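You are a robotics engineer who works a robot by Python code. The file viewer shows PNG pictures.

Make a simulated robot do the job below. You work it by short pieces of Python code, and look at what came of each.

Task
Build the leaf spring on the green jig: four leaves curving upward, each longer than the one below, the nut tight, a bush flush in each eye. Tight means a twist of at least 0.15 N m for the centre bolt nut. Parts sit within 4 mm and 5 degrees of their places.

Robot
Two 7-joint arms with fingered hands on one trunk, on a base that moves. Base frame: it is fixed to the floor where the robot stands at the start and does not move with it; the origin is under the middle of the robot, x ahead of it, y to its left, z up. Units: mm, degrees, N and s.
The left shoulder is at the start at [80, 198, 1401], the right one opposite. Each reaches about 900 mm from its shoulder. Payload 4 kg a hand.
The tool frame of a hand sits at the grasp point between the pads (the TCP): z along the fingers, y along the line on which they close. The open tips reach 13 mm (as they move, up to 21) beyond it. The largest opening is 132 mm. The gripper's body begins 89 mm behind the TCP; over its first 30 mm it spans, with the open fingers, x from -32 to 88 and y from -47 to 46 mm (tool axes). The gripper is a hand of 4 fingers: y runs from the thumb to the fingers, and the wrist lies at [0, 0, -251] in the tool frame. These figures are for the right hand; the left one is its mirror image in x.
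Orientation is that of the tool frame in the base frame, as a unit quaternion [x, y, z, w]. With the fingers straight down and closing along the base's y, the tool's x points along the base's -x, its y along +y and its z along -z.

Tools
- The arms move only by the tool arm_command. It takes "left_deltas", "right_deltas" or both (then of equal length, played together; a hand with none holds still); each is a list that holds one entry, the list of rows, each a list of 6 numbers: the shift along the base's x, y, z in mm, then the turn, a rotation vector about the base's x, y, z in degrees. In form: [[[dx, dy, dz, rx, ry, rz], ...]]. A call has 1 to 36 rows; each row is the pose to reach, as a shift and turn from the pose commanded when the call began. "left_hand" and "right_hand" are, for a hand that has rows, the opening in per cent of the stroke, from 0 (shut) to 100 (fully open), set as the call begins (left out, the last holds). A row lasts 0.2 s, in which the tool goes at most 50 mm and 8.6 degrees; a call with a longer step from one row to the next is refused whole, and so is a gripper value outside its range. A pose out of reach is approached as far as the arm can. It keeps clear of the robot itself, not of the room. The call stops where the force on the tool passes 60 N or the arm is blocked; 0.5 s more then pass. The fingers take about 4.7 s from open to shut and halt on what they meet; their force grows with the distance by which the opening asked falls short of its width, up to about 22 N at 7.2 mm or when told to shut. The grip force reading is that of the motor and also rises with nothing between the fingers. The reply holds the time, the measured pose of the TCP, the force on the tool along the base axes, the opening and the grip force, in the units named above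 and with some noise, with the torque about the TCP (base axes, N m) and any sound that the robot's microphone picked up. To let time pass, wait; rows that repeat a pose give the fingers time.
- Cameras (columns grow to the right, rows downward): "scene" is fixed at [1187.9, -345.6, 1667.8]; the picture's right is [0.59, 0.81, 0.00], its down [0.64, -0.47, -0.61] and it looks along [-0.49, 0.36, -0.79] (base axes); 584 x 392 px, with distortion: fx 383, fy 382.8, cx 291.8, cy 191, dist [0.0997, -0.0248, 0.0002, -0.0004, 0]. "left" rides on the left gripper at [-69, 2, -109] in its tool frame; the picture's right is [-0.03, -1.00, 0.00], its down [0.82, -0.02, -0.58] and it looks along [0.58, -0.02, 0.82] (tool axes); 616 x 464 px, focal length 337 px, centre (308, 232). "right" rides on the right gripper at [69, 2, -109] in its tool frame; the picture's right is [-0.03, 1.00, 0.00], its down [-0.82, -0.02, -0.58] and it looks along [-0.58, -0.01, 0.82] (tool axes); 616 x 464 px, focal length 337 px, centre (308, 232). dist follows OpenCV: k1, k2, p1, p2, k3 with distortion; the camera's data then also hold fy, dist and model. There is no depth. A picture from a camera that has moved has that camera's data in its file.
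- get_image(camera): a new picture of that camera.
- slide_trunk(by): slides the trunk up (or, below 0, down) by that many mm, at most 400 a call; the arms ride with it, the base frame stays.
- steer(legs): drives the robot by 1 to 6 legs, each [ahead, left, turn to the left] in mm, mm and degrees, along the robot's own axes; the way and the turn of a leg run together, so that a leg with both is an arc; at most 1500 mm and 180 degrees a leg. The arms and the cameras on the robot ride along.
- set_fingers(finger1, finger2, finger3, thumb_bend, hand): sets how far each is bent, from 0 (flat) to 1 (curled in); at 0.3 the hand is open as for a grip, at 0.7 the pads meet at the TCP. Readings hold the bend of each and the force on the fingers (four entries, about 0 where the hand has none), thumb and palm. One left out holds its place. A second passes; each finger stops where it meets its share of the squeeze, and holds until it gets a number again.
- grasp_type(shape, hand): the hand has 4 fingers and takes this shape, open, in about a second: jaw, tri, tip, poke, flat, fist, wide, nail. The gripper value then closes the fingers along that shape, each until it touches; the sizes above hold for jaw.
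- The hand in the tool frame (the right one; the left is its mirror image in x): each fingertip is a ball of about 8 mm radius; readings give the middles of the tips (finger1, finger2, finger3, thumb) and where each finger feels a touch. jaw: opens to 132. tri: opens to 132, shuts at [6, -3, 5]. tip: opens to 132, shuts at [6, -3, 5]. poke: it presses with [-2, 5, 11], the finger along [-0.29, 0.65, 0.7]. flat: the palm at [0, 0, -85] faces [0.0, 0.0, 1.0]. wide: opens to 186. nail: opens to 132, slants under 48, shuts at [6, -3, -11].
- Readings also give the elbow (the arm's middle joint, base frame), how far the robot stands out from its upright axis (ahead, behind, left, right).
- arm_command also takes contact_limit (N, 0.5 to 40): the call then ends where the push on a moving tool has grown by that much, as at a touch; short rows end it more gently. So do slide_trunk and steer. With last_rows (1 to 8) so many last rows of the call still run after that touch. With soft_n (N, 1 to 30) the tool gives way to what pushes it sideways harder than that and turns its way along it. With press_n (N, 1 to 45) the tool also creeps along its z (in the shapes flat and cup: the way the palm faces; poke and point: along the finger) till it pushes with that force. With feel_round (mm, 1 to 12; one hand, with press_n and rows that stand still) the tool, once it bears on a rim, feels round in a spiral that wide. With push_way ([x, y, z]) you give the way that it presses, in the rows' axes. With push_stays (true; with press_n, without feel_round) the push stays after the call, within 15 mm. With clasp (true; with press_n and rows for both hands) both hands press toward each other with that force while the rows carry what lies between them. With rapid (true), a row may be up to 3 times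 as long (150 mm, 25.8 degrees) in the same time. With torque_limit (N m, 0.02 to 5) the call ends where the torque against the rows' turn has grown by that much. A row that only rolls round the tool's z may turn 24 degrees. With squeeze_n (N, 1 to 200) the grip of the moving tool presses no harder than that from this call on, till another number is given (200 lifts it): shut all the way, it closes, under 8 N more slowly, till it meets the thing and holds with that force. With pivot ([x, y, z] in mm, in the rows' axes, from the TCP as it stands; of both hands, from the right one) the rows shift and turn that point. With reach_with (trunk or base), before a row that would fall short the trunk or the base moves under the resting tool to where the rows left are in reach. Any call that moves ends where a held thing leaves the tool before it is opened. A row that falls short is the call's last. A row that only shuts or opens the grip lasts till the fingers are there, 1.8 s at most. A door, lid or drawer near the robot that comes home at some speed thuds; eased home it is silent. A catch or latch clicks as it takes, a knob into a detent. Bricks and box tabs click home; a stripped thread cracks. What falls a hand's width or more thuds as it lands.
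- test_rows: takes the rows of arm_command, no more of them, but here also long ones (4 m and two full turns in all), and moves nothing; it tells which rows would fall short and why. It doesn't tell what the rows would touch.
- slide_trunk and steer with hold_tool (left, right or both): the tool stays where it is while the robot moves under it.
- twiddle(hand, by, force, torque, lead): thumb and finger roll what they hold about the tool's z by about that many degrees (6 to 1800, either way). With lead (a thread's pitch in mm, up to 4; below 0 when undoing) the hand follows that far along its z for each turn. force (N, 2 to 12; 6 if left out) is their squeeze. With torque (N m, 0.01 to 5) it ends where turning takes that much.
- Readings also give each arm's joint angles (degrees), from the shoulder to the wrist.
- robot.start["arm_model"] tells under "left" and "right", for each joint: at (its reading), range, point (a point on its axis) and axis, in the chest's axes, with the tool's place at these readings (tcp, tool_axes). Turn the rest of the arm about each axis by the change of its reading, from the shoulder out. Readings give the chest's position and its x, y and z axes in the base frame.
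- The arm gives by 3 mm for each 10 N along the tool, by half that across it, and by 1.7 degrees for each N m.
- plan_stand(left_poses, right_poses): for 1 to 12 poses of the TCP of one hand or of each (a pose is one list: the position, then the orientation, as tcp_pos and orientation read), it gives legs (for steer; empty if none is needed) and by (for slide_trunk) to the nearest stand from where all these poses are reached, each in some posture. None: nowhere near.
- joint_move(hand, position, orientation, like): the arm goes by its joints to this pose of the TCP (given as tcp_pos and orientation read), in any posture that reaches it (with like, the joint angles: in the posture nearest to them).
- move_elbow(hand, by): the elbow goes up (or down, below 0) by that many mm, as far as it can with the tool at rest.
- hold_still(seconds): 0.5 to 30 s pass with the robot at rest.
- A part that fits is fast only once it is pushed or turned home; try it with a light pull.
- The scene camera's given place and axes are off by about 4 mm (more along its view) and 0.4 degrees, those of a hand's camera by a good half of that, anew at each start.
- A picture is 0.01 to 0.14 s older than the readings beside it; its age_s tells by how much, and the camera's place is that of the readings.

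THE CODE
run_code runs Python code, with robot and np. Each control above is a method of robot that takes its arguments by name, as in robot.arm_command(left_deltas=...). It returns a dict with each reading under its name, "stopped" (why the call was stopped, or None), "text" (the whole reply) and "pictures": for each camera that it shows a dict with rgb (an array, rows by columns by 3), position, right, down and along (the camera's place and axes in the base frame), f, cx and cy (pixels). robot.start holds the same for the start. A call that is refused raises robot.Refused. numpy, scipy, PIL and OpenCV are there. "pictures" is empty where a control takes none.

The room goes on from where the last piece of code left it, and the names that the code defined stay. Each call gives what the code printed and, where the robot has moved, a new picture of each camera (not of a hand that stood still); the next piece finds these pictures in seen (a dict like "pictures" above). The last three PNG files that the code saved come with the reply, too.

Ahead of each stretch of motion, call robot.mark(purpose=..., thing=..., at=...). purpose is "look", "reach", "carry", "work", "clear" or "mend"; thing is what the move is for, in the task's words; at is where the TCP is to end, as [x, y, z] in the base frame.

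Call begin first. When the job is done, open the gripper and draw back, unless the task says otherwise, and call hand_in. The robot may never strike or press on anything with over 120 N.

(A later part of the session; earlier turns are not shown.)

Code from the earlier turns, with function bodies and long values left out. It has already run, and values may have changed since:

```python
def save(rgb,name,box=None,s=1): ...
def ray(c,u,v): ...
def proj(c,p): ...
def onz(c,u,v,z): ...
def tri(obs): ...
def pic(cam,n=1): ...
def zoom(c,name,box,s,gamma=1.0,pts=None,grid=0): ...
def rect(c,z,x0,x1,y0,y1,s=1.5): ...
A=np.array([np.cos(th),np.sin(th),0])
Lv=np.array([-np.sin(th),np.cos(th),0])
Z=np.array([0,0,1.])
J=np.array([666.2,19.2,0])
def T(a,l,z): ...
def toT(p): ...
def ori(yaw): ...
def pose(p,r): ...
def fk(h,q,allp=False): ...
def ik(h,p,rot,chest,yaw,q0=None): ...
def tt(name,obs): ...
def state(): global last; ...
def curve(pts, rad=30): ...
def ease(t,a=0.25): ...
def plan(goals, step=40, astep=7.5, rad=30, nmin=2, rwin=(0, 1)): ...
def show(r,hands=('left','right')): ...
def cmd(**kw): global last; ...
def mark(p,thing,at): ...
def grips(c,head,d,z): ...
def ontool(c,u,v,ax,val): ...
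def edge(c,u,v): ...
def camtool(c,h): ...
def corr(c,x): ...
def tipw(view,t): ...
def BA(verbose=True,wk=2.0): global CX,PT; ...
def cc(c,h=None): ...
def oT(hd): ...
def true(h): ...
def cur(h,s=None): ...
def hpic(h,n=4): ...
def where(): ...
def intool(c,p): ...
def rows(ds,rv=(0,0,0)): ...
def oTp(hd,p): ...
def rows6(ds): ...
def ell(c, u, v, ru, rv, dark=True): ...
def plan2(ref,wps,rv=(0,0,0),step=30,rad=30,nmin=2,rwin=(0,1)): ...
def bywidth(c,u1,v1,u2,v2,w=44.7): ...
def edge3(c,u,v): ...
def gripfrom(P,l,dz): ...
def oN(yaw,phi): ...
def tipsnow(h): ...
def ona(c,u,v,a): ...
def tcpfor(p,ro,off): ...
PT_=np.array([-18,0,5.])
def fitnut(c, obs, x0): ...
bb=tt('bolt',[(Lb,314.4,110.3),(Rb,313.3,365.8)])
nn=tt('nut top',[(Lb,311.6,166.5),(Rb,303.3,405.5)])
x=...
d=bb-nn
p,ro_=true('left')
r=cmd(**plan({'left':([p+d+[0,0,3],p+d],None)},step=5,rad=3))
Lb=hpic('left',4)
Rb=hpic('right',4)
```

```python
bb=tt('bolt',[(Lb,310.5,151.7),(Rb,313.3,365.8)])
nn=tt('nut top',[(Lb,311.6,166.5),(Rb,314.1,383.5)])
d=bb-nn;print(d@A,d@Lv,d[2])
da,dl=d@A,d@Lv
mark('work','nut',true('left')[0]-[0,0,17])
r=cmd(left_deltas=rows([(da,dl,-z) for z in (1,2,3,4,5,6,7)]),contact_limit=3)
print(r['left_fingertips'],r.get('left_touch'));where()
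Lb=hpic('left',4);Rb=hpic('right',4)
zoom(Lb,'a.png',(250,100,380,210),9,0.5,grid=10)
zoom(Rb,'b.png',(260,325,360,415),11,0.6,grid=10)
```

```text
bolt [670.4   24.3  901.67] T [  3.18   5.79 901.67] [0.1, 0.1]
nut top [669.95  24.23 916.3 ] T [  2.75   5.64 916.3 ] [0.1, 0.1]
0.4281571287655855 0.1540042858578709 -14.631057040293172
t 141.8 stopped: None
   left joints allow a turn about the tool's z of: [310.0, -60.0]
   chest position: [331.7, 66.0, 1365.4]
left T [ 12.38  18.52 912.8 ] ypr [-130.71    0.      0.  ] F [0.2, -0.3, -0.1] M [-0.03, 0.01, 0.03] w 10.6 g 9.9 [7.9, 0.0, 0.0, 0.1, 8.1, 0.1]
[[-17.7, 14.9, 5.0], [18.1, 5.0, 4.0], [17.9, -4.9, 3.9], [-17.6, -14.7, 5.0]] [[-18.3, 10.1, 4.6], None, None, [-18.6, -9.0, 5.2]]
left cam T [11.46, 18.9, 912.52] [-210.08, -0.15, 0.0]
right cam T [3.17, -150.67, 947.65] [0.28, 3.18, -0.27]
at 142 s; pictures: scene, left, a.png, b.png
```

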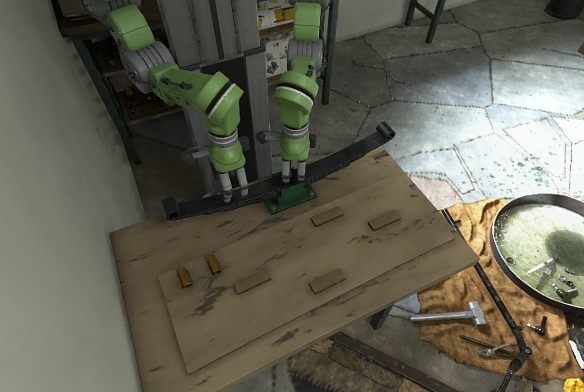

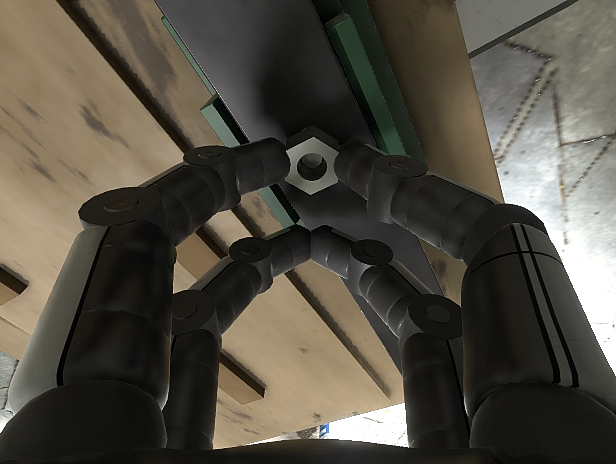

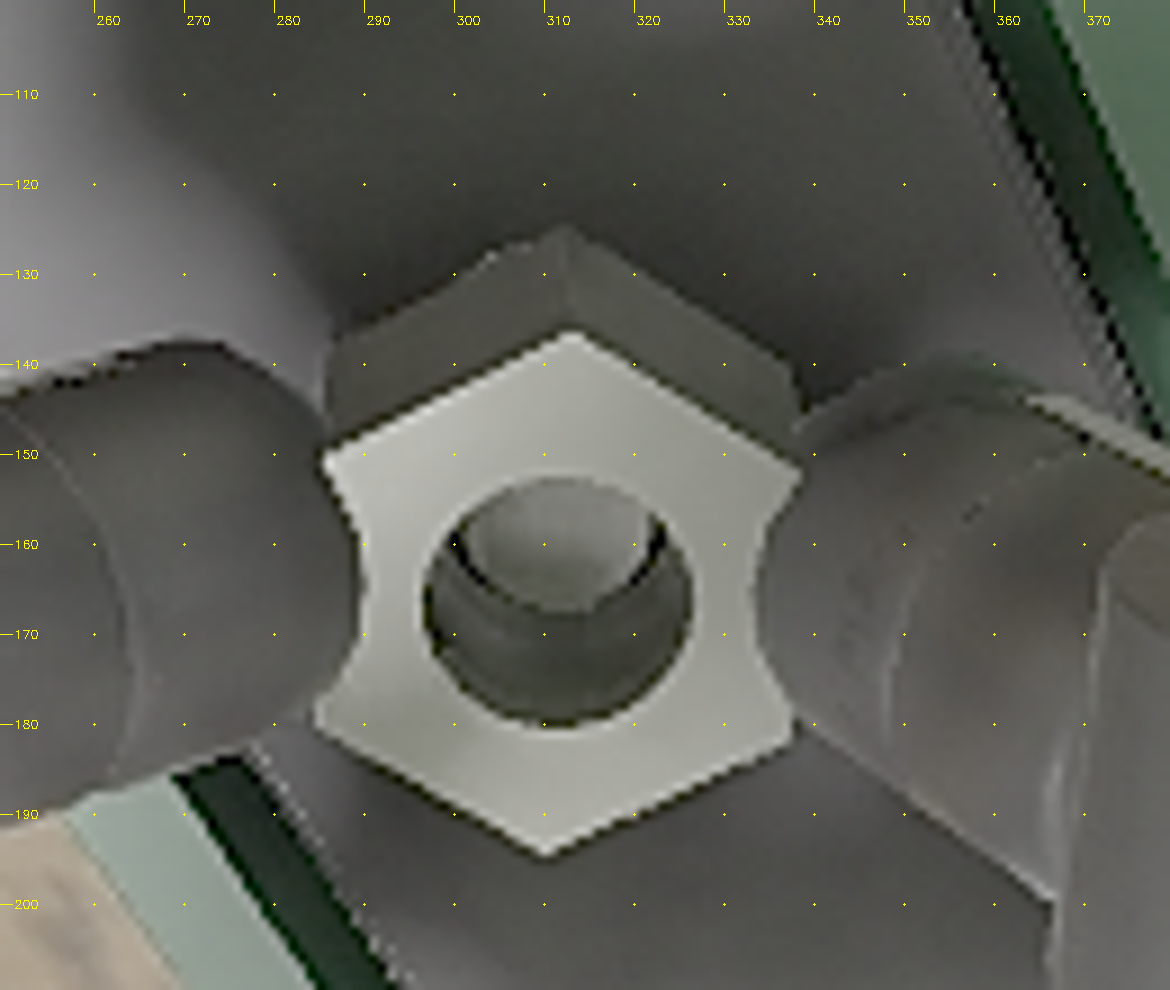

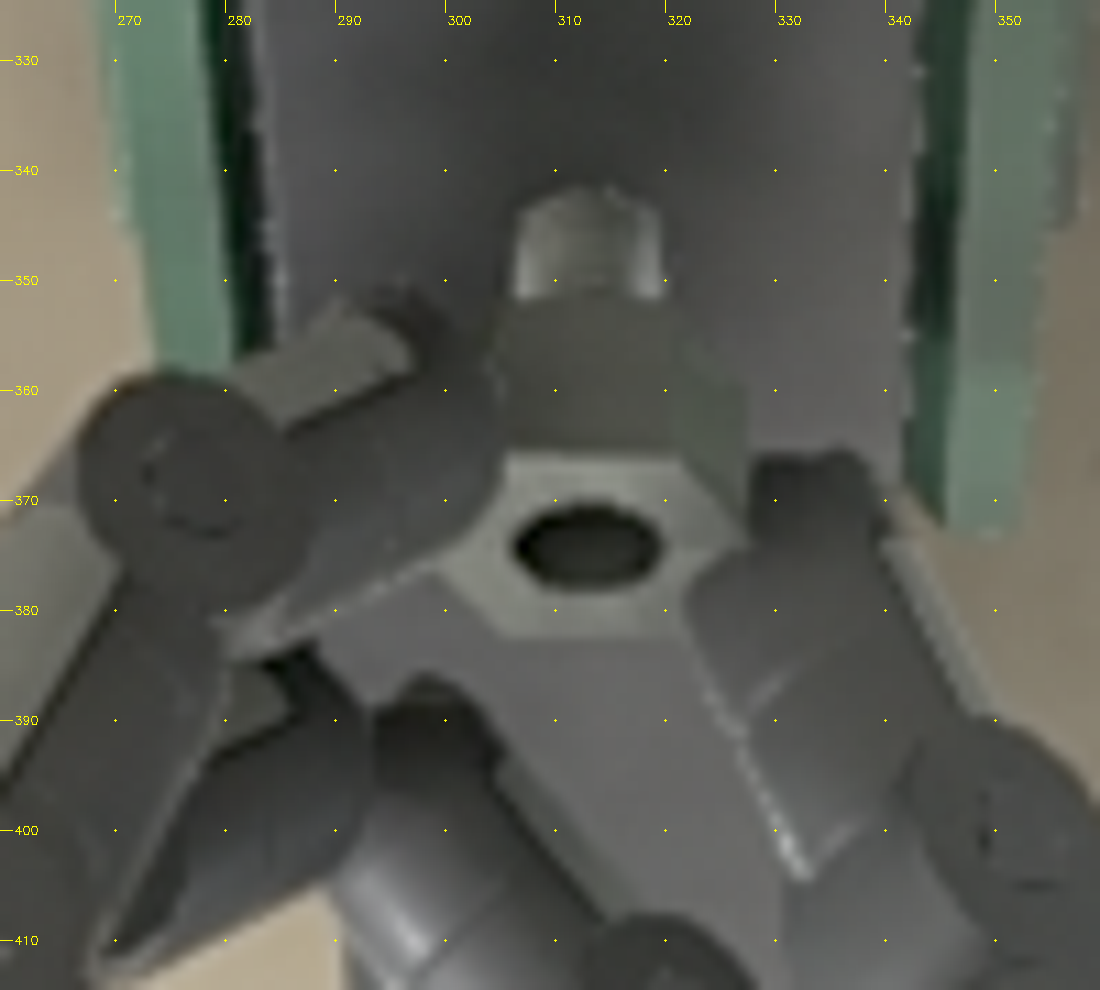

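```python
r=cmd(left_deltas=rows([(0,0,-z) for z in (0.7,1.4,2.1,2.8)]),contact_limit=2)
def nutz(c,u,v):
    o,d=ray(c,u,v);o0,d0=ray(c,313.3,365.8)
    f=lambda o,d:(o+d*(3.3-toT(o)[1])/(d@Lv))[2]
    return f(o,d)-f(o0,d0)
Rb=hpic('right',3);zoom(Rb,'a.png',(260,325,360,415),8,0.6,grid=10)
r=robot.twiddle(hand='left',by=360,lead=1.5,force=6,torque=0.1);last=r;print(r['text'])
where()
Lb=hpic('left',3);Rb=hpic('right',3)
zoom(Lb,'b.png',(230,90,400,230),6,0.5,grid=10)
zoom(Rb,'c.png',(260,325,360,415),8,0.6,grid=10)
```

```text
t 143.1 stopped: stopped in row 4 (left hand): the force on the tool changed by as much as was asked; the commanded pose now lies on the row's line, as far along as the tool got
   left joints allow a turn about the tool's z of: [310.0, -60.0]
   chest position: [331.8, 65.7, 1365.4]
   stopped in row 4 (left hand): the force on the tool changed by as much as was asked; the commanded pose now lies on the row's line, as far along as the tool got
left T [ 11.01  19.28 910.4 ] ypr [-130.71    0.      0.  ] F [-0.5, -1.7, -1.3] M [0.07, 0.02, 0.0] w 10.3 g 10.0 [8.2, 0.1, 0.1, 0.0, 7.5, 0.0]
time: 159.7
left_tcp_pos: [679.4, 31.4, 911.2]
left_orientation: [0.861, -0.508, 0.001, -0.001]
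left_ft_force: [0.5, -0.7, 0.3]
left_mean force: [0.76, -2.36, 0.17]
left_wrist_torque: [0.01, 0.01, 0.02]
left_width: 0.0
left_finger_force: 5.7
left_shape: tip
left_bend: [0.7, 0.7, 0.71, 0.7]
left_finger forces: [0.0, 0.0, 0.0, 0.0, 0.1, 0.1]
left_fingertips: [[-18.1, 6.2, 4.5], [17.8, 7.0, 4.5], [17.4, -3.9, 5.3], [-19.5, -3.8, 4.8]]
left_joint angles: [-32.1, -29.4, 54.2, 87.4, 121.3, 146.0, 13.0]
left_elbow: [460.6, 232.3, 1084.9]
right_tcp_pos: [641.6, -129.0, 948.0]
right_orientation: [-0.639, 0.769, -0.018, -0.02]
right_ft_force: [0.2, 0.0, 0.6]
right_mean force: [-0.25, -0.01, -0.06]
right_wrist_torque: [0.01, 0.04, -0.01]
right_width: 54.1
right_finger_force: 0.0
right_shape: jaw
right_bend: [0.54, 0.54, 0.54, 0.54]
right_finger forces: [0.0, 0.0, 0.0, 0.0, 0.1, 0.0]
right_fingertips: [[18.1, 34.9, 5.0], [-17.5, 35.2, 4.8], [-17.7, -35.6, 4.9], [19.9, -34.8, 5.8]]
right_joint angles: [-16.2, -46.7, 69.5, 90.9, 113.2, 151.9, -48.4]
right_elbow: [350.6, -144.8, 1108.4]
trunk travel left (down, up): [-775.0, 65.0]
robot x, y, heading: [328.2, 65.1, -10.4]
stands out: [411.0, 275.0, 320.0, 300.0]
chest position: [331.9, 65.9, 1365.4]
chest axes: [[0.9833, -0.1819, -0.0011], [0.1819, 0.9833, 0.0004], [0.001, -0.0006, 1.0]]
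fingers rolled: 101.0
strokes: 3
stopped: the grip shut on nothing
left cam T [12.4, 14.97, 912.48] [39.74, 0.07, 0.03]
right cam T [3.27, -150.83, 947.56] [0.28, 3.17, -0.26]
at 160 s; pictures: scene, left, a.png, b.png, c.png
```

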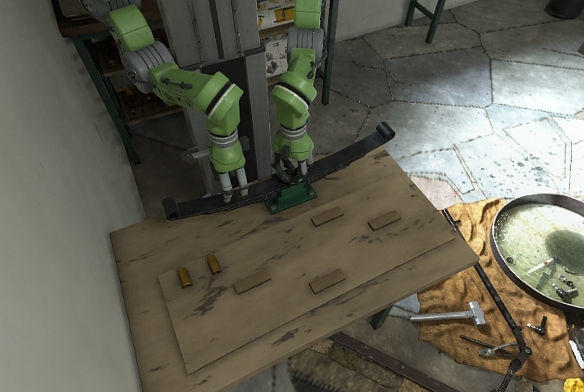

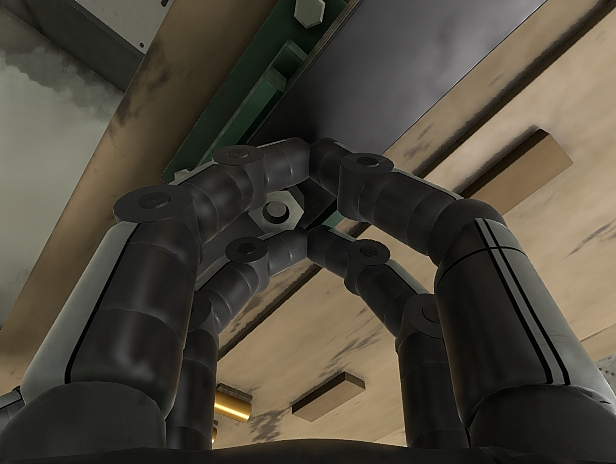

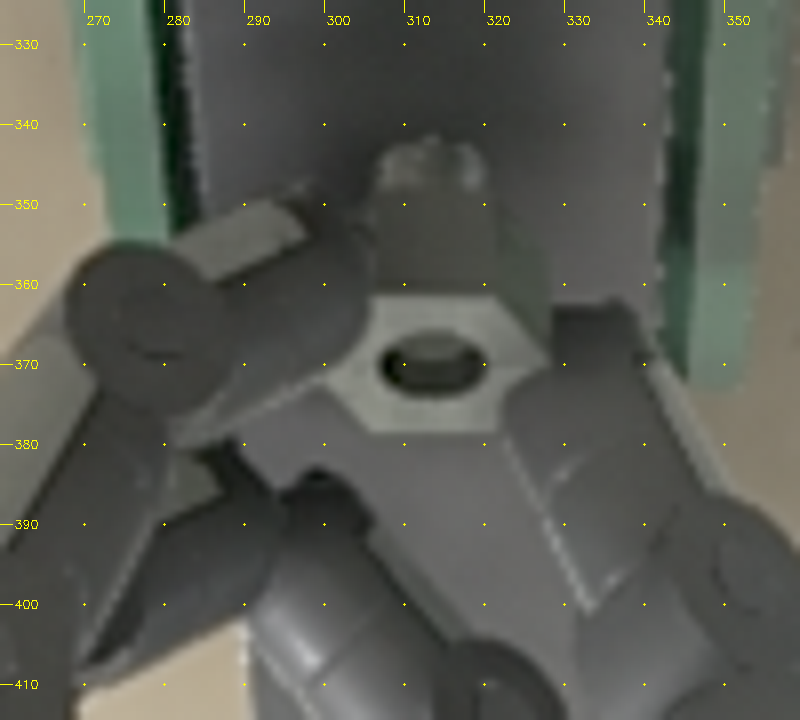

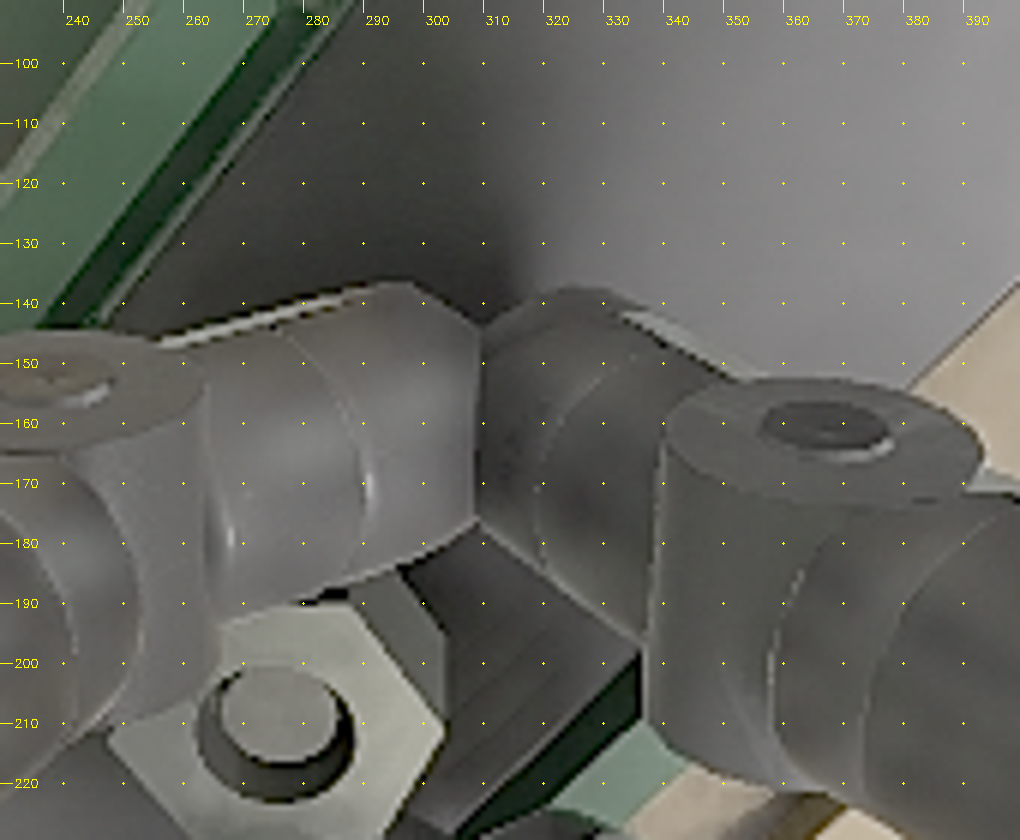

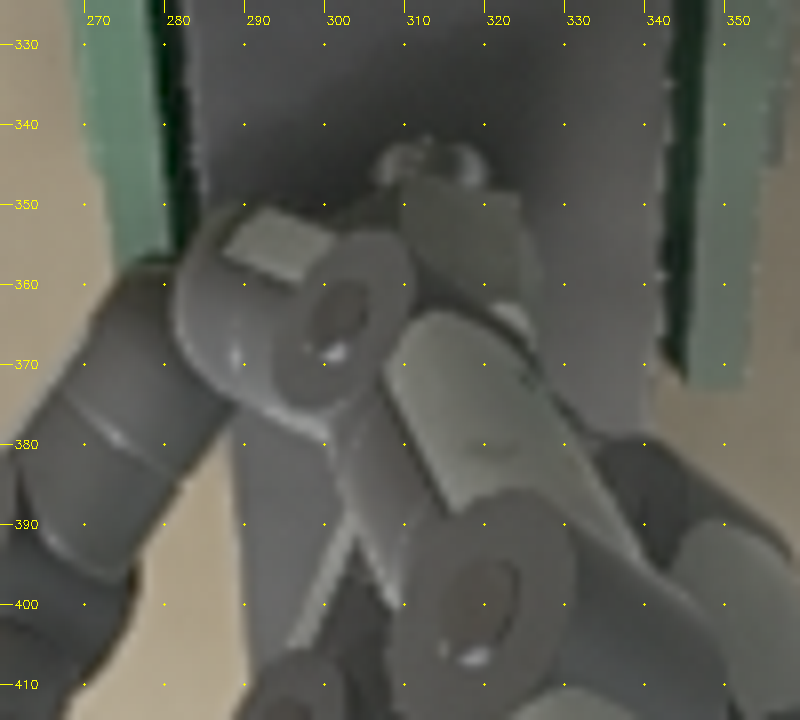

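```python
zoom(Lb,'a.png',(230,170,330,250),12,0.5,grid=10)
def hexang(c,uvs,cen,z):
    c0=toT(onz(c,*cen,z));o=[]
    for u,v in uvs:
        p=toT(onz(c,u,v,z))-c0;o.append((round(np.hypot(p[0],p[1]),2),round(np.degrees(np.arctan2(p[1],p[0]))%60,1)))
    print(c0,o)
for z in (906,908,910): hexang(Lb,[(287.5,190),(303.3,211.5),(247.5,213)],(275.5,212),z)
print(toT(onz(Lb,276,208.5,904)))
```

```text
[  3.68   2.56 906.  ] [(np.float64(11.1), np.float64(43.5)), (np.float64(11.07), np.float64(42.1)), (np.float64(11.2), np.float64(43.3))]
[  3.04   3.64 908.  ] [(np.float64(10.91), np.float64(43.5)), (np.float64(10.88), np.float64(42.1)), (np.float64(11.01), np.float64(43.3))]
[  2.39   4.72 910.  ] [(np.float64(10.71), np.float64(43.5)), (np.float64(10.69), np.float64(42.1)), (np.float64(10.81), np.float64(43.3))]
[  3.46   2.92 904.  ]
at 160 s; pictures: a.png
```

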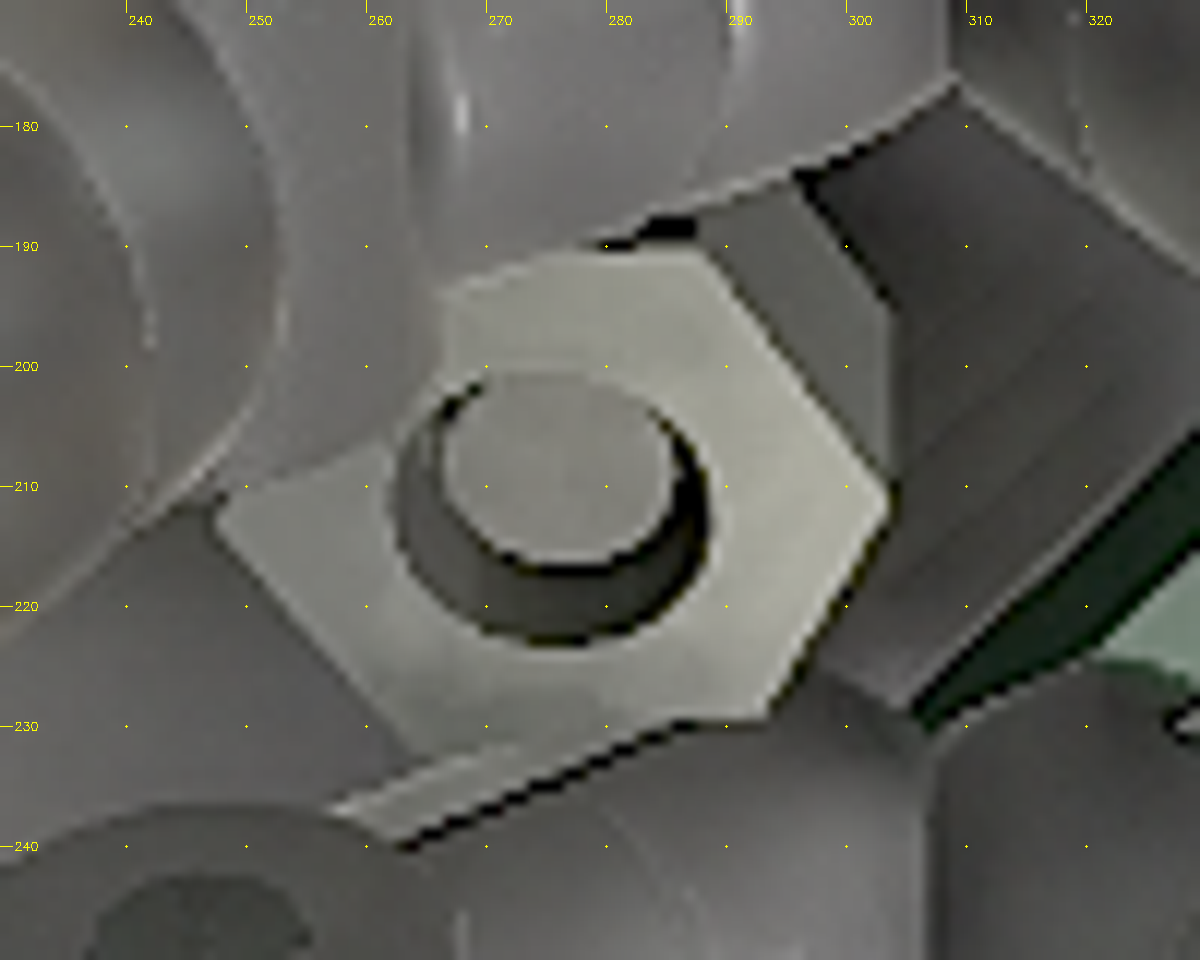

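```python
mark('mend','nut',T(20,-2,910))
ro=oN(-17,-4);NC=T(3.3,3.2,907.2)
p,ro_=true('left')
r=cmd(**plan({'left':([p+[0,0,13],tcpfor(NC+11*Z,ro,PT_)],ro)},step=7,astep=6,rad=6,rwin=(0.25,1)),left_hand=21)
Lb=hpic('left',3);where()
zoom(Lb,'a.png',(250,100,380,210),9,0.5,grid=10,pts=proj(Lb,[NC]))
```

```text
t 162.8 stopped: None
   left joints allow a turn about the tool's z of: [240.0, -140.0]
   chest position: [331.8, 66.1, 1365.4]
left T [ 19.82  -3.07 925.4 ] ypr [152.56   4.17  -0.31] F [0.0, 0.3, -0.5] M [-0.02, 0.01, -0.03] w 25.6 g 0.1 [0.0, 0.1, 0.0, 0.0, 0.0, 0.0]
left cam T [19.03, -2.45, 924.37] [73.26, 4.21, -0.29]
right cam T [3.16, -150.67, 947.65] [0.28, 3.18, -0.27]
at 163 s; pictures: scene, left, a.png
```

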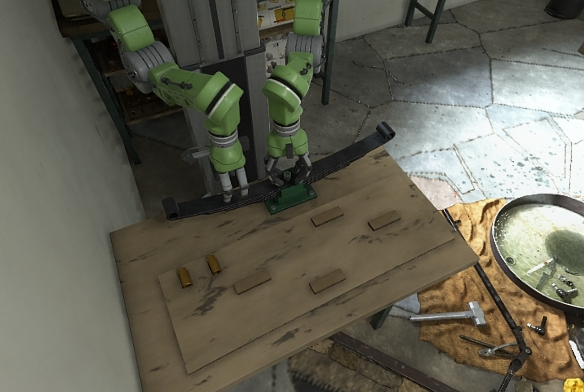

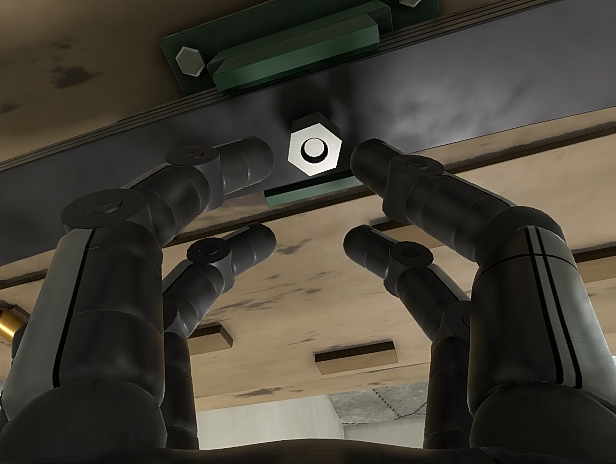

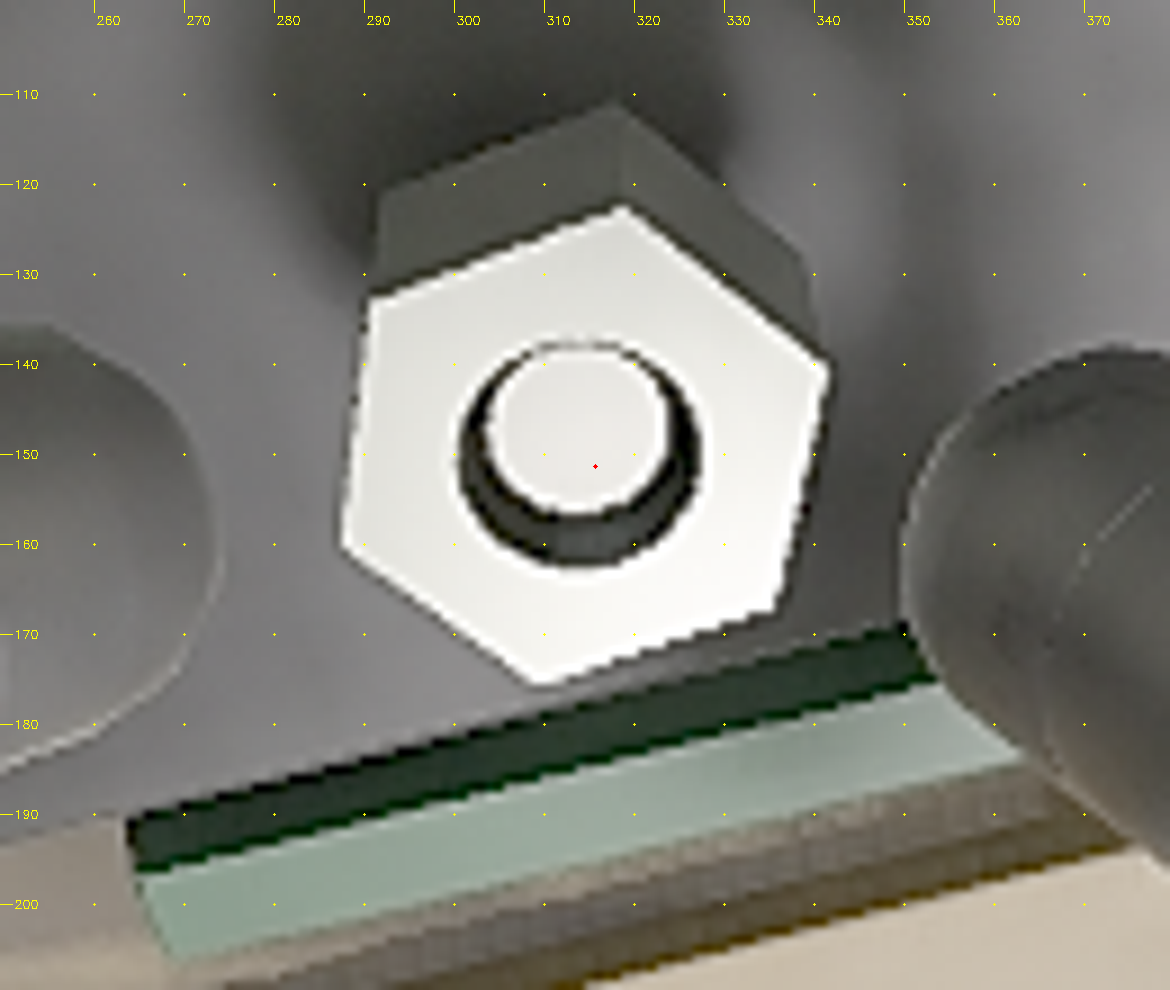

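```python
from scipy.ndimage import map_coordinates,gaussian_filter
from scipy.optimize import minimize
def autonut(c,c0,ang0=None,draw=None):
    g=gaussian_filter((np.asarray(c['rgb'],float).mean(2)/255)**0.5,0.6)
    def model(x):
        P=[];N=[]
        for k in range(6):
            t=np.radians(x[3]+60*k+30);n=np.array([np.cos(t),np.sin(t)]);e=np.array([-n[1],n[0]])
            for s in np.linspace(-4.5,4.5,7): P.append(n*9.5+e*s);N.append(n)
        for t in np.linspace(0,2*np.pi,24,endpoint=False):
            n=np.array([np.cos(t),np.sin(t)]);P.append(n*5.1);N.append(-n)
        P=np.array(P);N=np.array(N)
        W=lambda Q:J+np.outer(Q[:,0]+x[0],A)+np.outer(Q[:,1]+x[1],Lv)+x[2]*Z
        return W(P-0.35*N),W(P+0.35*N),W(P)
    def sc(x):
        a,b,_=model(x);ua,ub=proj(c,a),proj(c,b)
        d=map_coordinates(g,ua[:,::-1].T,order=1)-map_coordinates(g,ub[:,::-1].T,order=1)
        return -np.mean(np.sqrt(np.abs(d)+0.01))
    best=sorted([(sc([c0[0]+da,c0[1]+dl,c0[2],an]),da,dl,an) for da in np.arange(-2,2.1,0.8) for dl in np.arange(-2,2.1,0.8) for an in range(0,60,5)])[:4]
    res=[]
    for _,da,dl,an in best:
        x0=np.array([c0[0]+da,c0[1]+dl,c0[2],an]);s=minimize(sc,x0,method='Nelder-Mead',options={'initial_simplex':np.vstack([x0,x0+np.diag([.4,.4,1,3])]),'xatol':.02,'fatol':1e-5});res.append((s.fun,list(s.x)))
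    x=np.array(min(res)[1]);x[3]%=60
    if draw: zoom(c,draw,(250,105,380,215),7,0.5,grid=10,pts=proj(c,model(x)[2]))
    return x
x=autonut(Lb,toT(NC),draw='a.png');print(x)
yaw=x[3]-60;ro=oN(yaw,-4)
r=cmd(**plan({'left':([tcpfor(T(x[0],x[1],x[2]-4.5),ro,PT_)],ro)},step=5,rad=3,rwin=(0,0.6)))
r=cmd(left_deltas=rows([(0,0,0)]),left_hand=0,squeeze_n=10);print(r['left_fingertips'],r.get('left_touch'))
def turnrows(deg,dz,per):
    n=int(np.ceil(abs(deg)/per/0.88));e=ease(np.arange(1,n+1)/n,0.12)
    return [[[0,0,float(dz*t),0,0,float(-deg*t)] for t in e]]
def piv(off=PT_):
    p,ro_=true('left');return [float(v) for v in ro_.apply(off)]
mark('work','nut',true('left')[0])
if min(r['left_finger forces'][0],r['left_finger forces'][4])>3:
    r=cmd(left_deltas=turnrows(180,-0.75,8.5),pivot=piv(),torque_limit=0.15);print(r['left_fingertips'],r.get('left_touch'),r['left_joint angles'])
Lb=hpic('left',3);Rb=hpic('right',3);where()
print(autonut(Lb,x[:3],draw='b.png'),toT(Lb['tcp']+Lb['rot'].apply(PT_)))
zoom(Rb,'c.png',(260,325,360,415),8,0.6,grid=10)
```

```text
[  1.67   2.89 909.5   36.17]
t 163.9 stopped: None
   left joints allow a turn about the tool's z of: [230.0, -140.0]
   chest position: [331.7, 66.1, 1365.4]
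left T [ 18.63  -3.81 910.6 ] ypr [145.42   4.02   0.19] F [0.0, 0.7, -0.2] M [0.03, -0.01, -0.01] w 25.6 g 0.0 [0.0, 0.0, 0.1, 0.0, 0.1, 0.0]
t 165.3 stopped: None
   left joints allow a turn about the tool's z of: [230.0, -140.0]
   chest position: [331.7, 65.8, 1365.4]
left T [ 18.37  -4.06 910.1 ] ypr [145.42   4.02   0.19] F [0.0, -0.5, 0.2] M [-0.02, -0.05, 0.0] w 10.3 g 9.8 [8.0, 0.1, 0.1, 0.0, 7.6, 0.0]
[[-17.9, 12.6, 5.4], [17.0, 6.6, 4.4], [18.2, -5.3, 4.1], [-19.2, -16.4, 5.4]] [[-18.0, 10.2, 5.0], None, None, [-18.9, -10.7, 4.9]]
t 170.6 stopped: None
   left joints allow a turn about the tool's z of: [50.0, -320.0]
   chest position: [333.1, 65.7, 1365.3]
left T [-13.63  10.76 910.  ] ypr [-34.79   4.16   0.26] F [3.6, 1.9, 0.5] M [0.01, -0.01, 0.06] w 10.6 g 10.4 [11.1, 0.0, 0.0, 0.0, 7.8, 0.0]
[[-17.9, 12.6, 5.4], [17.0, 6.6, 4.4], [18.2, -5.3, 4.1], [-19.5, -14.6, 5.6]] [[-19.5, 8.6, 4.9], None, None, [-18.7, -10.0, 4.3]] [-34.9, -43.5, 79.1, 67.2, 129.3, 136.1, -130.4]
left cam T [-13.71, 9.68, 909.62] [-114.07, 4.18, 0.21]
right cam T [3.24, -150.64, 947.63] [0.04, 3.2, -0.23]
[  3.32   2.35 908.29  38.84] [  2.35   2.53 903.32]
at 171 s; pictures: scene, left, a.png, b.png, c.png
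```

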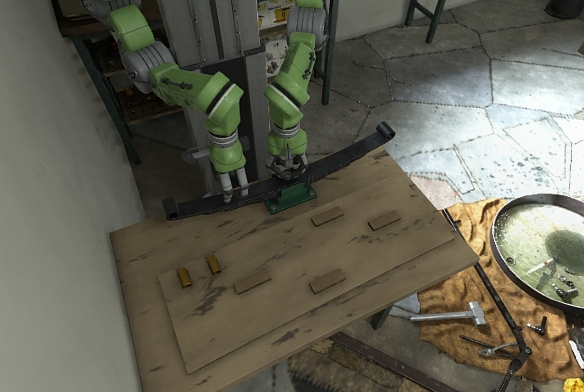

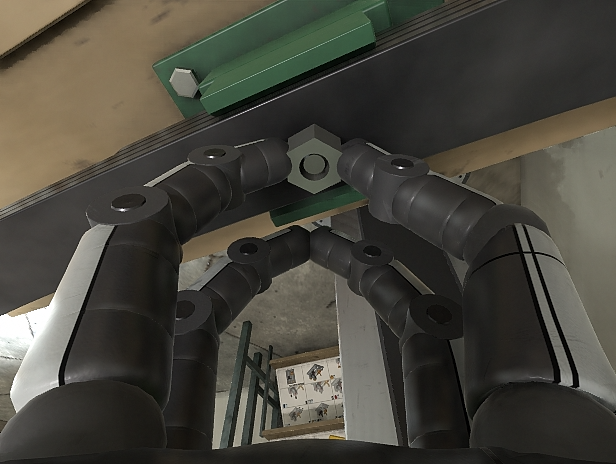

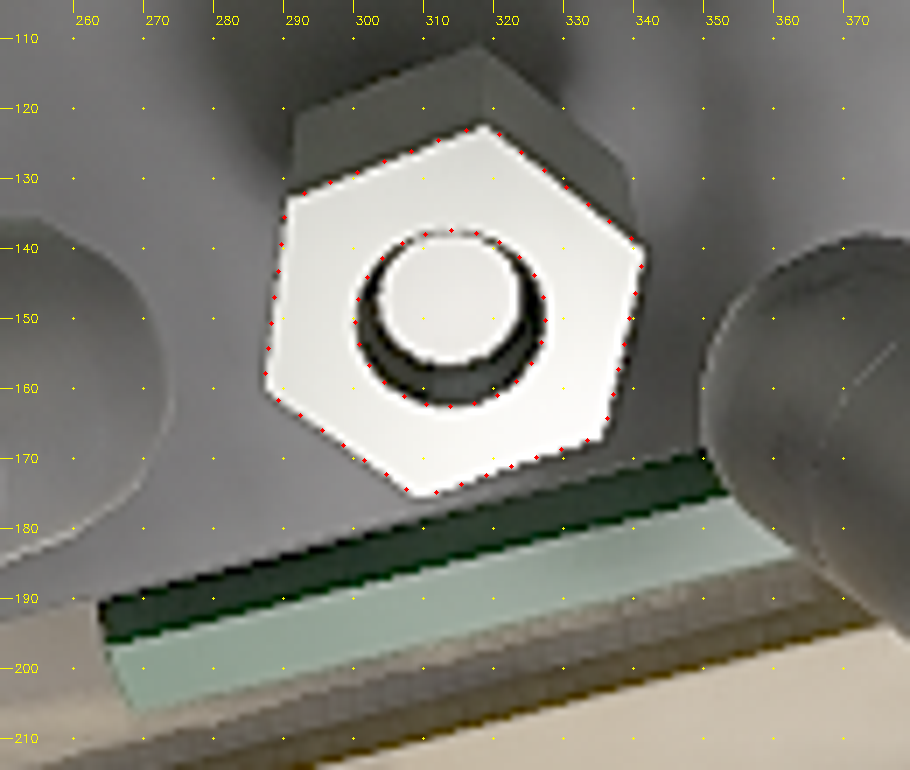

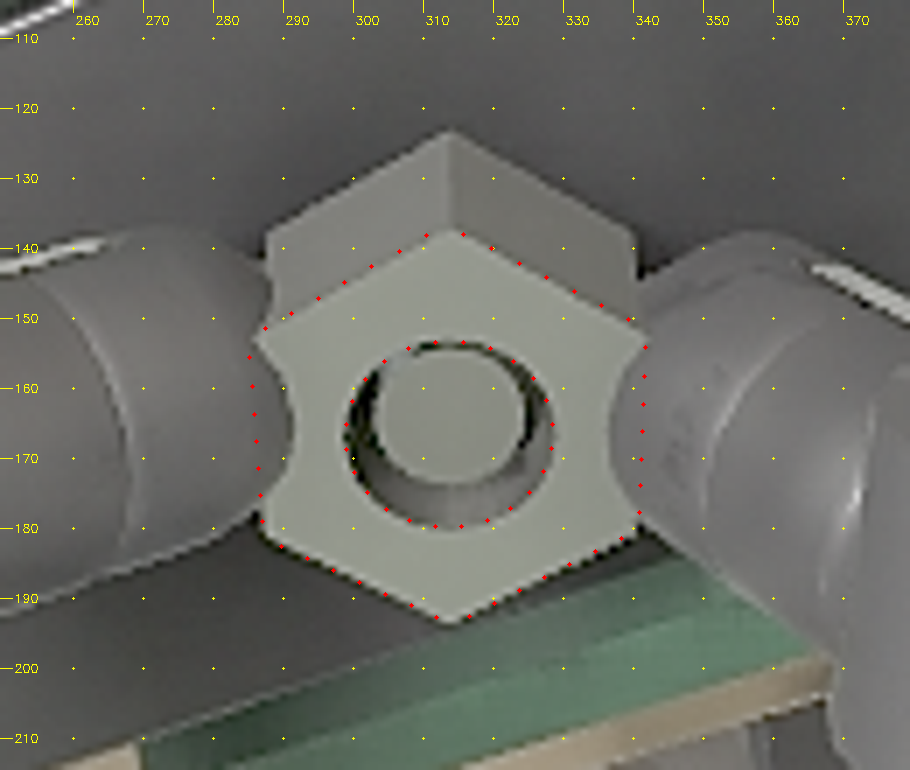

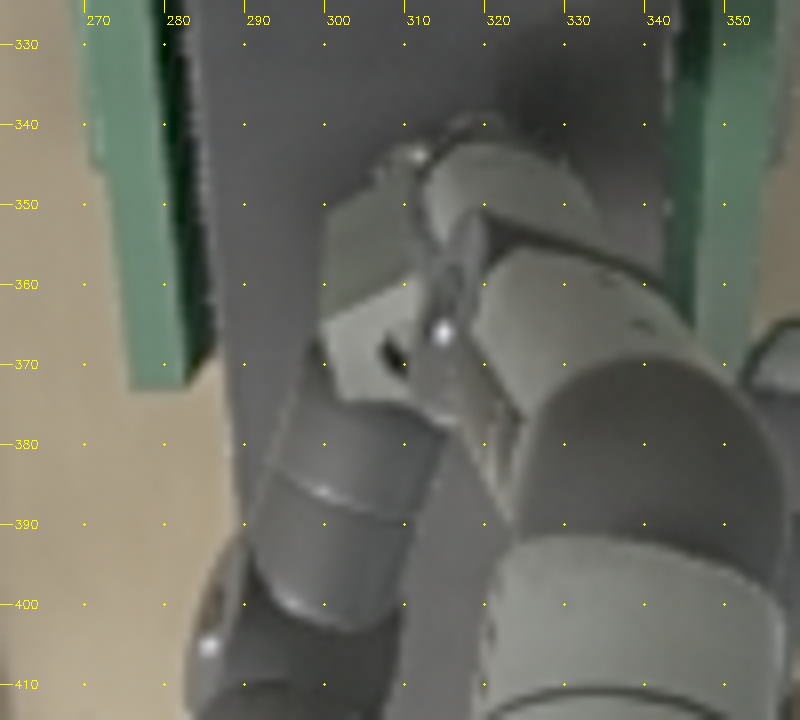

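```python
import inspect
where()
```

```text
left cam T [-13.71, 9.68, 909.62] [-114.07, 4.18, 0.21]
right cam T [3.24, -150.64, 947.63] [0.04, 3.2, -0.23]
at 171 s; pictures: none, as the robot has not moved
```

```python
cl=hpic('left',4);cr=hpic('right',4)
x=autonut(cl,(3.3,2.4,907.5),draw='n.png');print(x)
zoom(cl,'l.png',(0,0,616,464),2,0.7)
zoom(cr,'r.png',(240,290,400,430),6,0.6,grid=10)
print(tipsnow('left'))
print(last['text'])
```

```text
[  3.32   2.35 908.3   38.84]
(array([[-16.52,  14.48,   5.48],
       [ 19.02,   5.77,   4.04],
       [ 18.74,  -5.05,   4.98],
       [-18.45, -14.61,   5.23]]), array([[  6.88,  16.36, 903.  ],
       [-28.94,  22.82, 907.  ],
       [-33.17,  12.87, 906.  ],
       [ -3.22, -10.99, 903.  ]]))
time: 170.6
left_tcp_pos: [654.8, 32.3, 910.0]
left_orientation: [0.299, 0.954, 0.013, -0.034]
left_ft_force: [3.6, 1.9, 0.5]
left_wrist_torque: [0.01, -0.01, 0.06]
left_width: 10.6
left_finger_force: 10.4
left_shape: tip
left_bend: [0.66, 0.71, 0.71, 0.65]
left_finger forces: [11.1, 0.0, 0.0, 0.0, 7.8, 0.0]
left_fingertips: [[-17.9, 12.6, 5.4], [17.0, 6.6, 4.4], [18.2, -5.3, 4.1], [-19.5, -14.6, 5.6]]
left_touch: [[-19.5, 8.6, 4.9], -, -, [-18.7, -10.0, 4.3]]
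left_joint angles: [-34.9, -43.5, 79.1, 67.2, 129.3, 136.1, -130.4]
left_elbow: [454.1, 240.2, 1129.2]
right_tcp_pos: [642.0, -128.7, 947.9]
right_orientation: [-0.639, 0.769, -0.019, -0.02]
right_ft_force: [-0.6, 0.0, -1.2]
right_wrist_torque: [-0.01, 0.0, 0.01]
right_width: 54.1
right_finger_force: 0.0
right_shape: jaw
right_bend: [0.54, 0.54, 0.54, 0.54]
right_finger forces: [0.0, 0.1, 0.0, 0.0, 0.1, 0.0]
right_fingertips: [[18.1, 34.9, 5.0], [-17.5, 35.2, 4.8], [-17.7, -35.6, 4.9], [19.9, -34.8, 5.8]]
right_joint angles: [-16.2, -46.7, 69.5, 90.9, 113.2, 151.9, -48.4]
right_elbow: [350.6, -144.8, 1108.4]
left joints allow a turn about the tool's z of: [50.0, -320.0]
trunk travel left (down, up): [-775.0, 65.0]
robot x, y, heading: [328.2, 65.1, -10.4]
stands out: [425.0, 275.0, 345.0, 299.0]
chest position: [333.1, 65.7, 1365.3]
chest axes: [[0.9833, -0.1819, -0.0014], [0.1819, 0.9833, -0.0001], [0.0014, -0.0002, 1.0]]
at 171 s; pictures: scene, n.png, l.png, r.png
```

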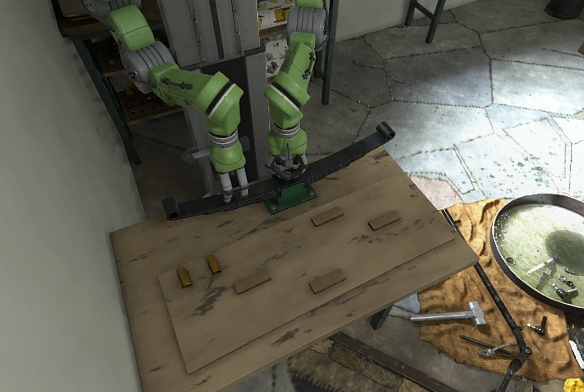

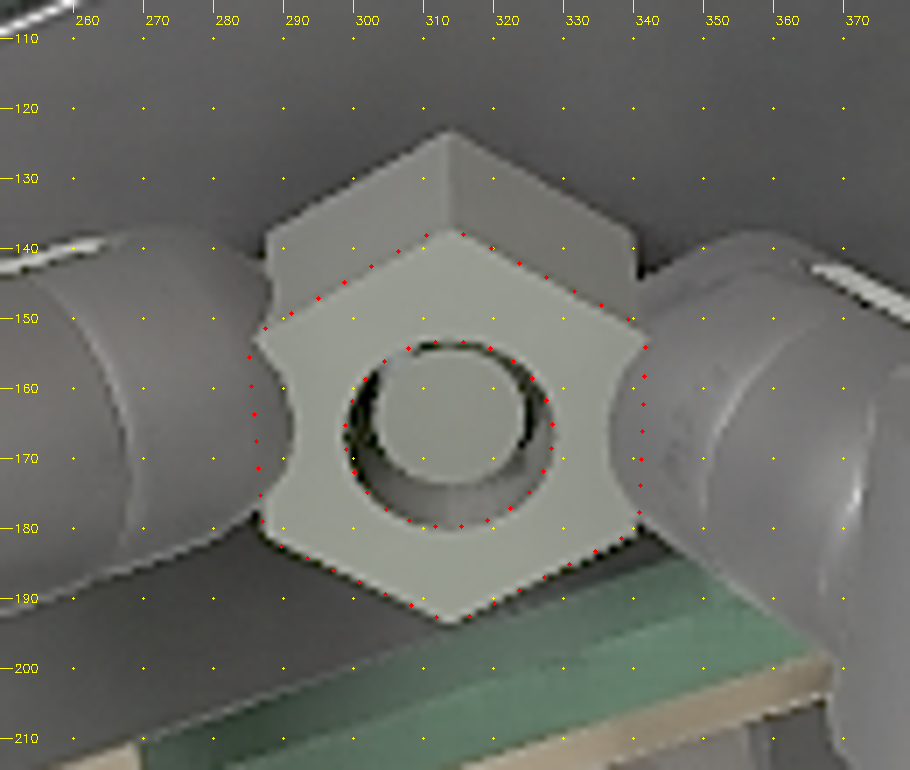

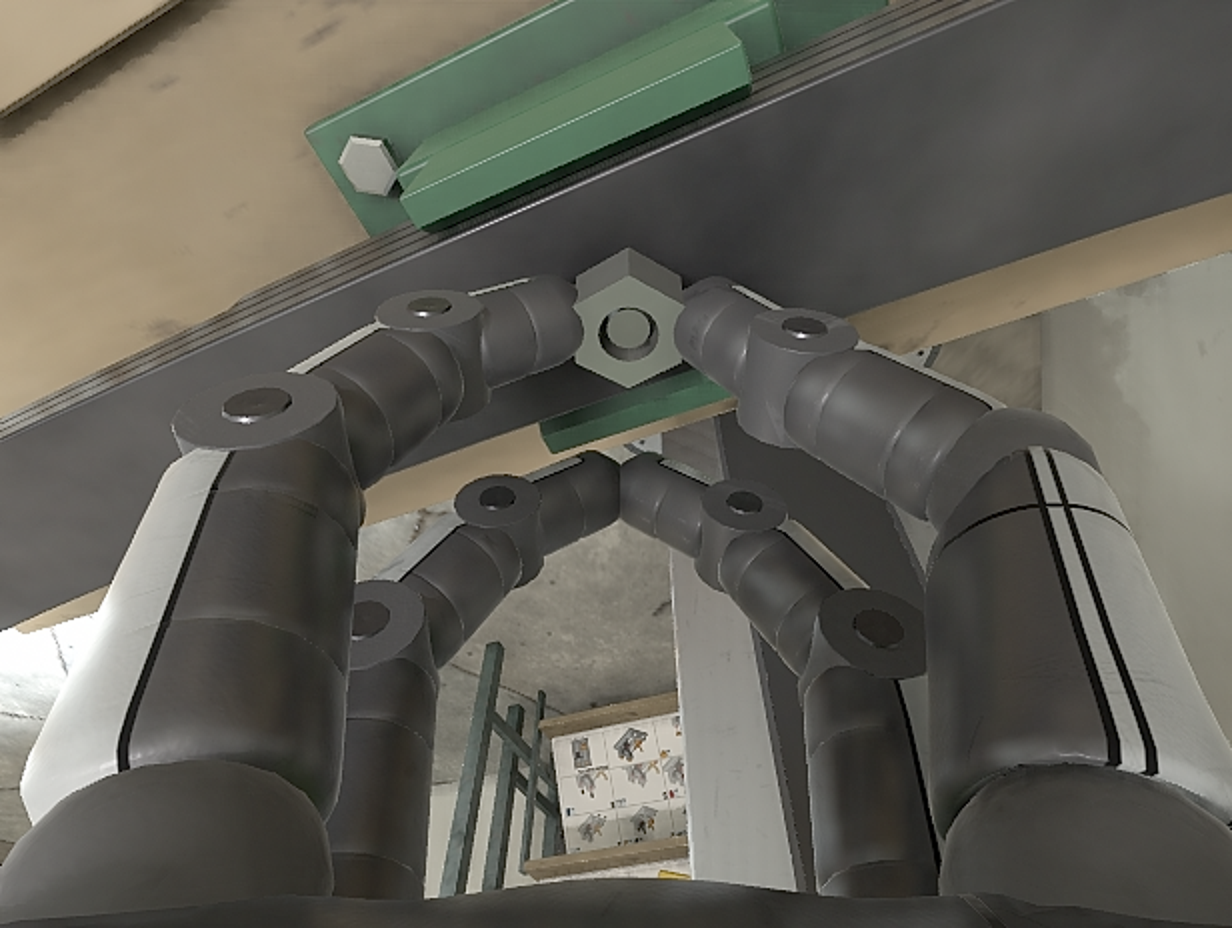

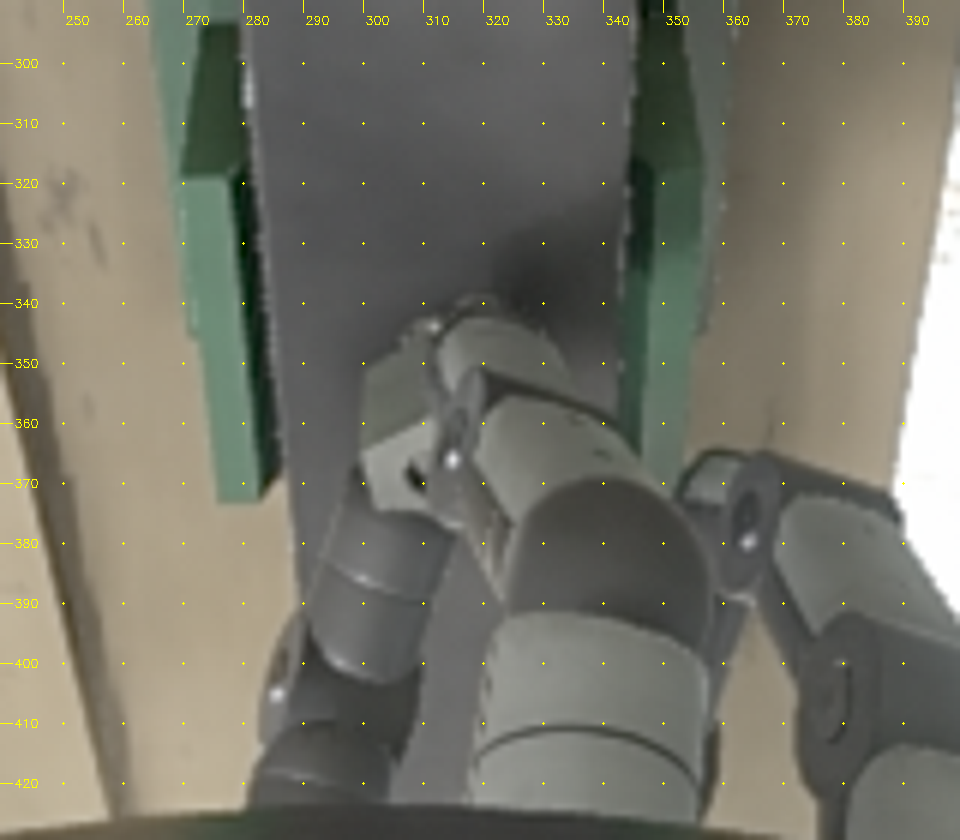

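```python
def yawN(h='left'):
    p,ro=true(h);x=ro.apply([1,0,0]);return np.degrees(np.arctan2(x@Lv,x@A))
def pinchT():
    p,ro=true('left');return toT(p+ro.apply(PT_))
def backrows(deg,d,per=17):
    n=int(np.ceil(abs(deg)/per/0.8));e=ease(np.arange(1,n+1)/n,0.2)
    v=d[0]*A+d[1]*Lv+d[2]*Z
    return [[[float(v[0]*t),float(v[1]*t),float(v[2]*t),0,0,float(deg*t)] for t in e]]
print(yawN(),pinchT())
rw=backrows(302.5,(0.5,0.3,-0.5))
print(len(rw[0]))
try:
    print(robot.test_rows(left_deltas=rw,pivot=piv())['text'][:600])
except Exception as e: print(e)
```

```text
155.93198012265114 [  2.35   2.53 903.32]
23
every row is in reach
left fingertips at the last pose, as now bent (base frame): [[683.0, 22.0, 903.0], [676.0, 58.0, 906.0], [665.0, 58.0, 906.0], [654.0, 22.0, 902.0]]
at 171 s; pictures: scene
```

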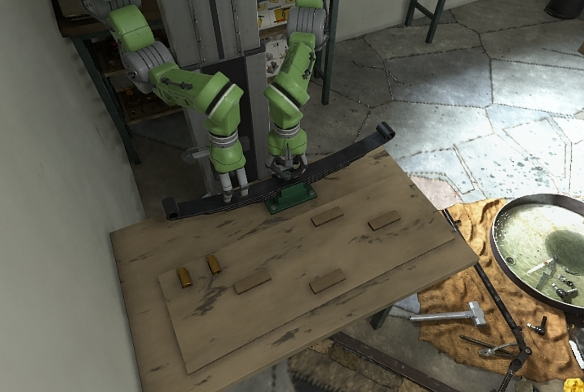

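```python
mark('work','nut',tcpfor(T(2.8,2.8,902.8),oN(98.5,-4),PT_))
cmd(left_deltas=rows([(0,0,0)]),left_hand=22)
print(tipsnow('left'),pinchT())
pt=pinchT()
cmd(left_deltas=backrows(302.5,(2.9-pt[0],2.6-pt[1],902.6-pt[2])),pivot=piv(),rapid=True)
cl=hpic('left',4);cr=hpic('right',4)
x=autonut(cl,(3.0,2.8,907.5),draw='n.png');print('nut',x,'yaw',yawN(),'pinch',pinchT())
zoom(cr,'r.png',(240,290,400,430),6,0.6,grid=10)
print(tipsnow('left'),last['left_joint angles'])
```

```text
t 172.1 stopped: None
   left joints allow a turn about the tool's z of: [50.0, -320.0]
   chest position: [332.5, 66.2, 1365.7]
left T [-13.29  10.01 909.4 ] ypr [-34.58   4.16   0.26] F [0.1, -0.2, -0.3] M [0.0, -0.02, 0.04] w 28.6 g 0.2 [0.1, 0.1, 0.1, 0.1, 0.0, 0.0]
(array([[-18.94,  22.71,   5.18],
       [ 18.05,  21.55,   4.86],
       [ 17.52, -23.11,   5.68],
       [-19.15, -23.33,   5.03]]), array([[ 11.48,  24.35, 903.  ],
       [-22.7 ,  38.25, 906.  ],
       [-40.39,  -2.75, 905.  ],
       [ -7.01, -17.81, 903.  ]])) [  1.41   3.97 903.18]
t 177.2 stopped: None
   left joints allow a turn about the tool's z of: [350.0, -20.0]
   chest position: [332.6, 66.0, 1365.8]
left T [  1.54  19.32 908.2 ] ypr [-92.35   4.3    0.16] F [-0.2, 1.3, 0.2] M [-0.04, -0.06, 0.01] w 28.3 g 0.0 [0.1, 0.1, 0.0, 0.1, 0.0, 0.0]
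nut [  2.65   1.4  907.21  37.48] yaw 98.28953834127311 pinch [  2.95   0.48 902.33]
(array([[-16.15,  23.76,   5.49],
       [ 18.94,  22.29,   5.05],
       [ 19.05, -22.76,   5.02],
       [-18.04, -21.2 ,   5.31]]), array([[ 26.19,   5.76, 902.  ],
       [ 19.69,  40.15, 905.  ],
       [-24.9 ,  33.76, 905.  ],
       [-18.03,  -2.59, 902.  ]])) [-34.9, -20.8, 39.3, 97.1, 101.2, 165.0, 146.2]
at 177 s; pictures: scene, left, n.png, r.png
```

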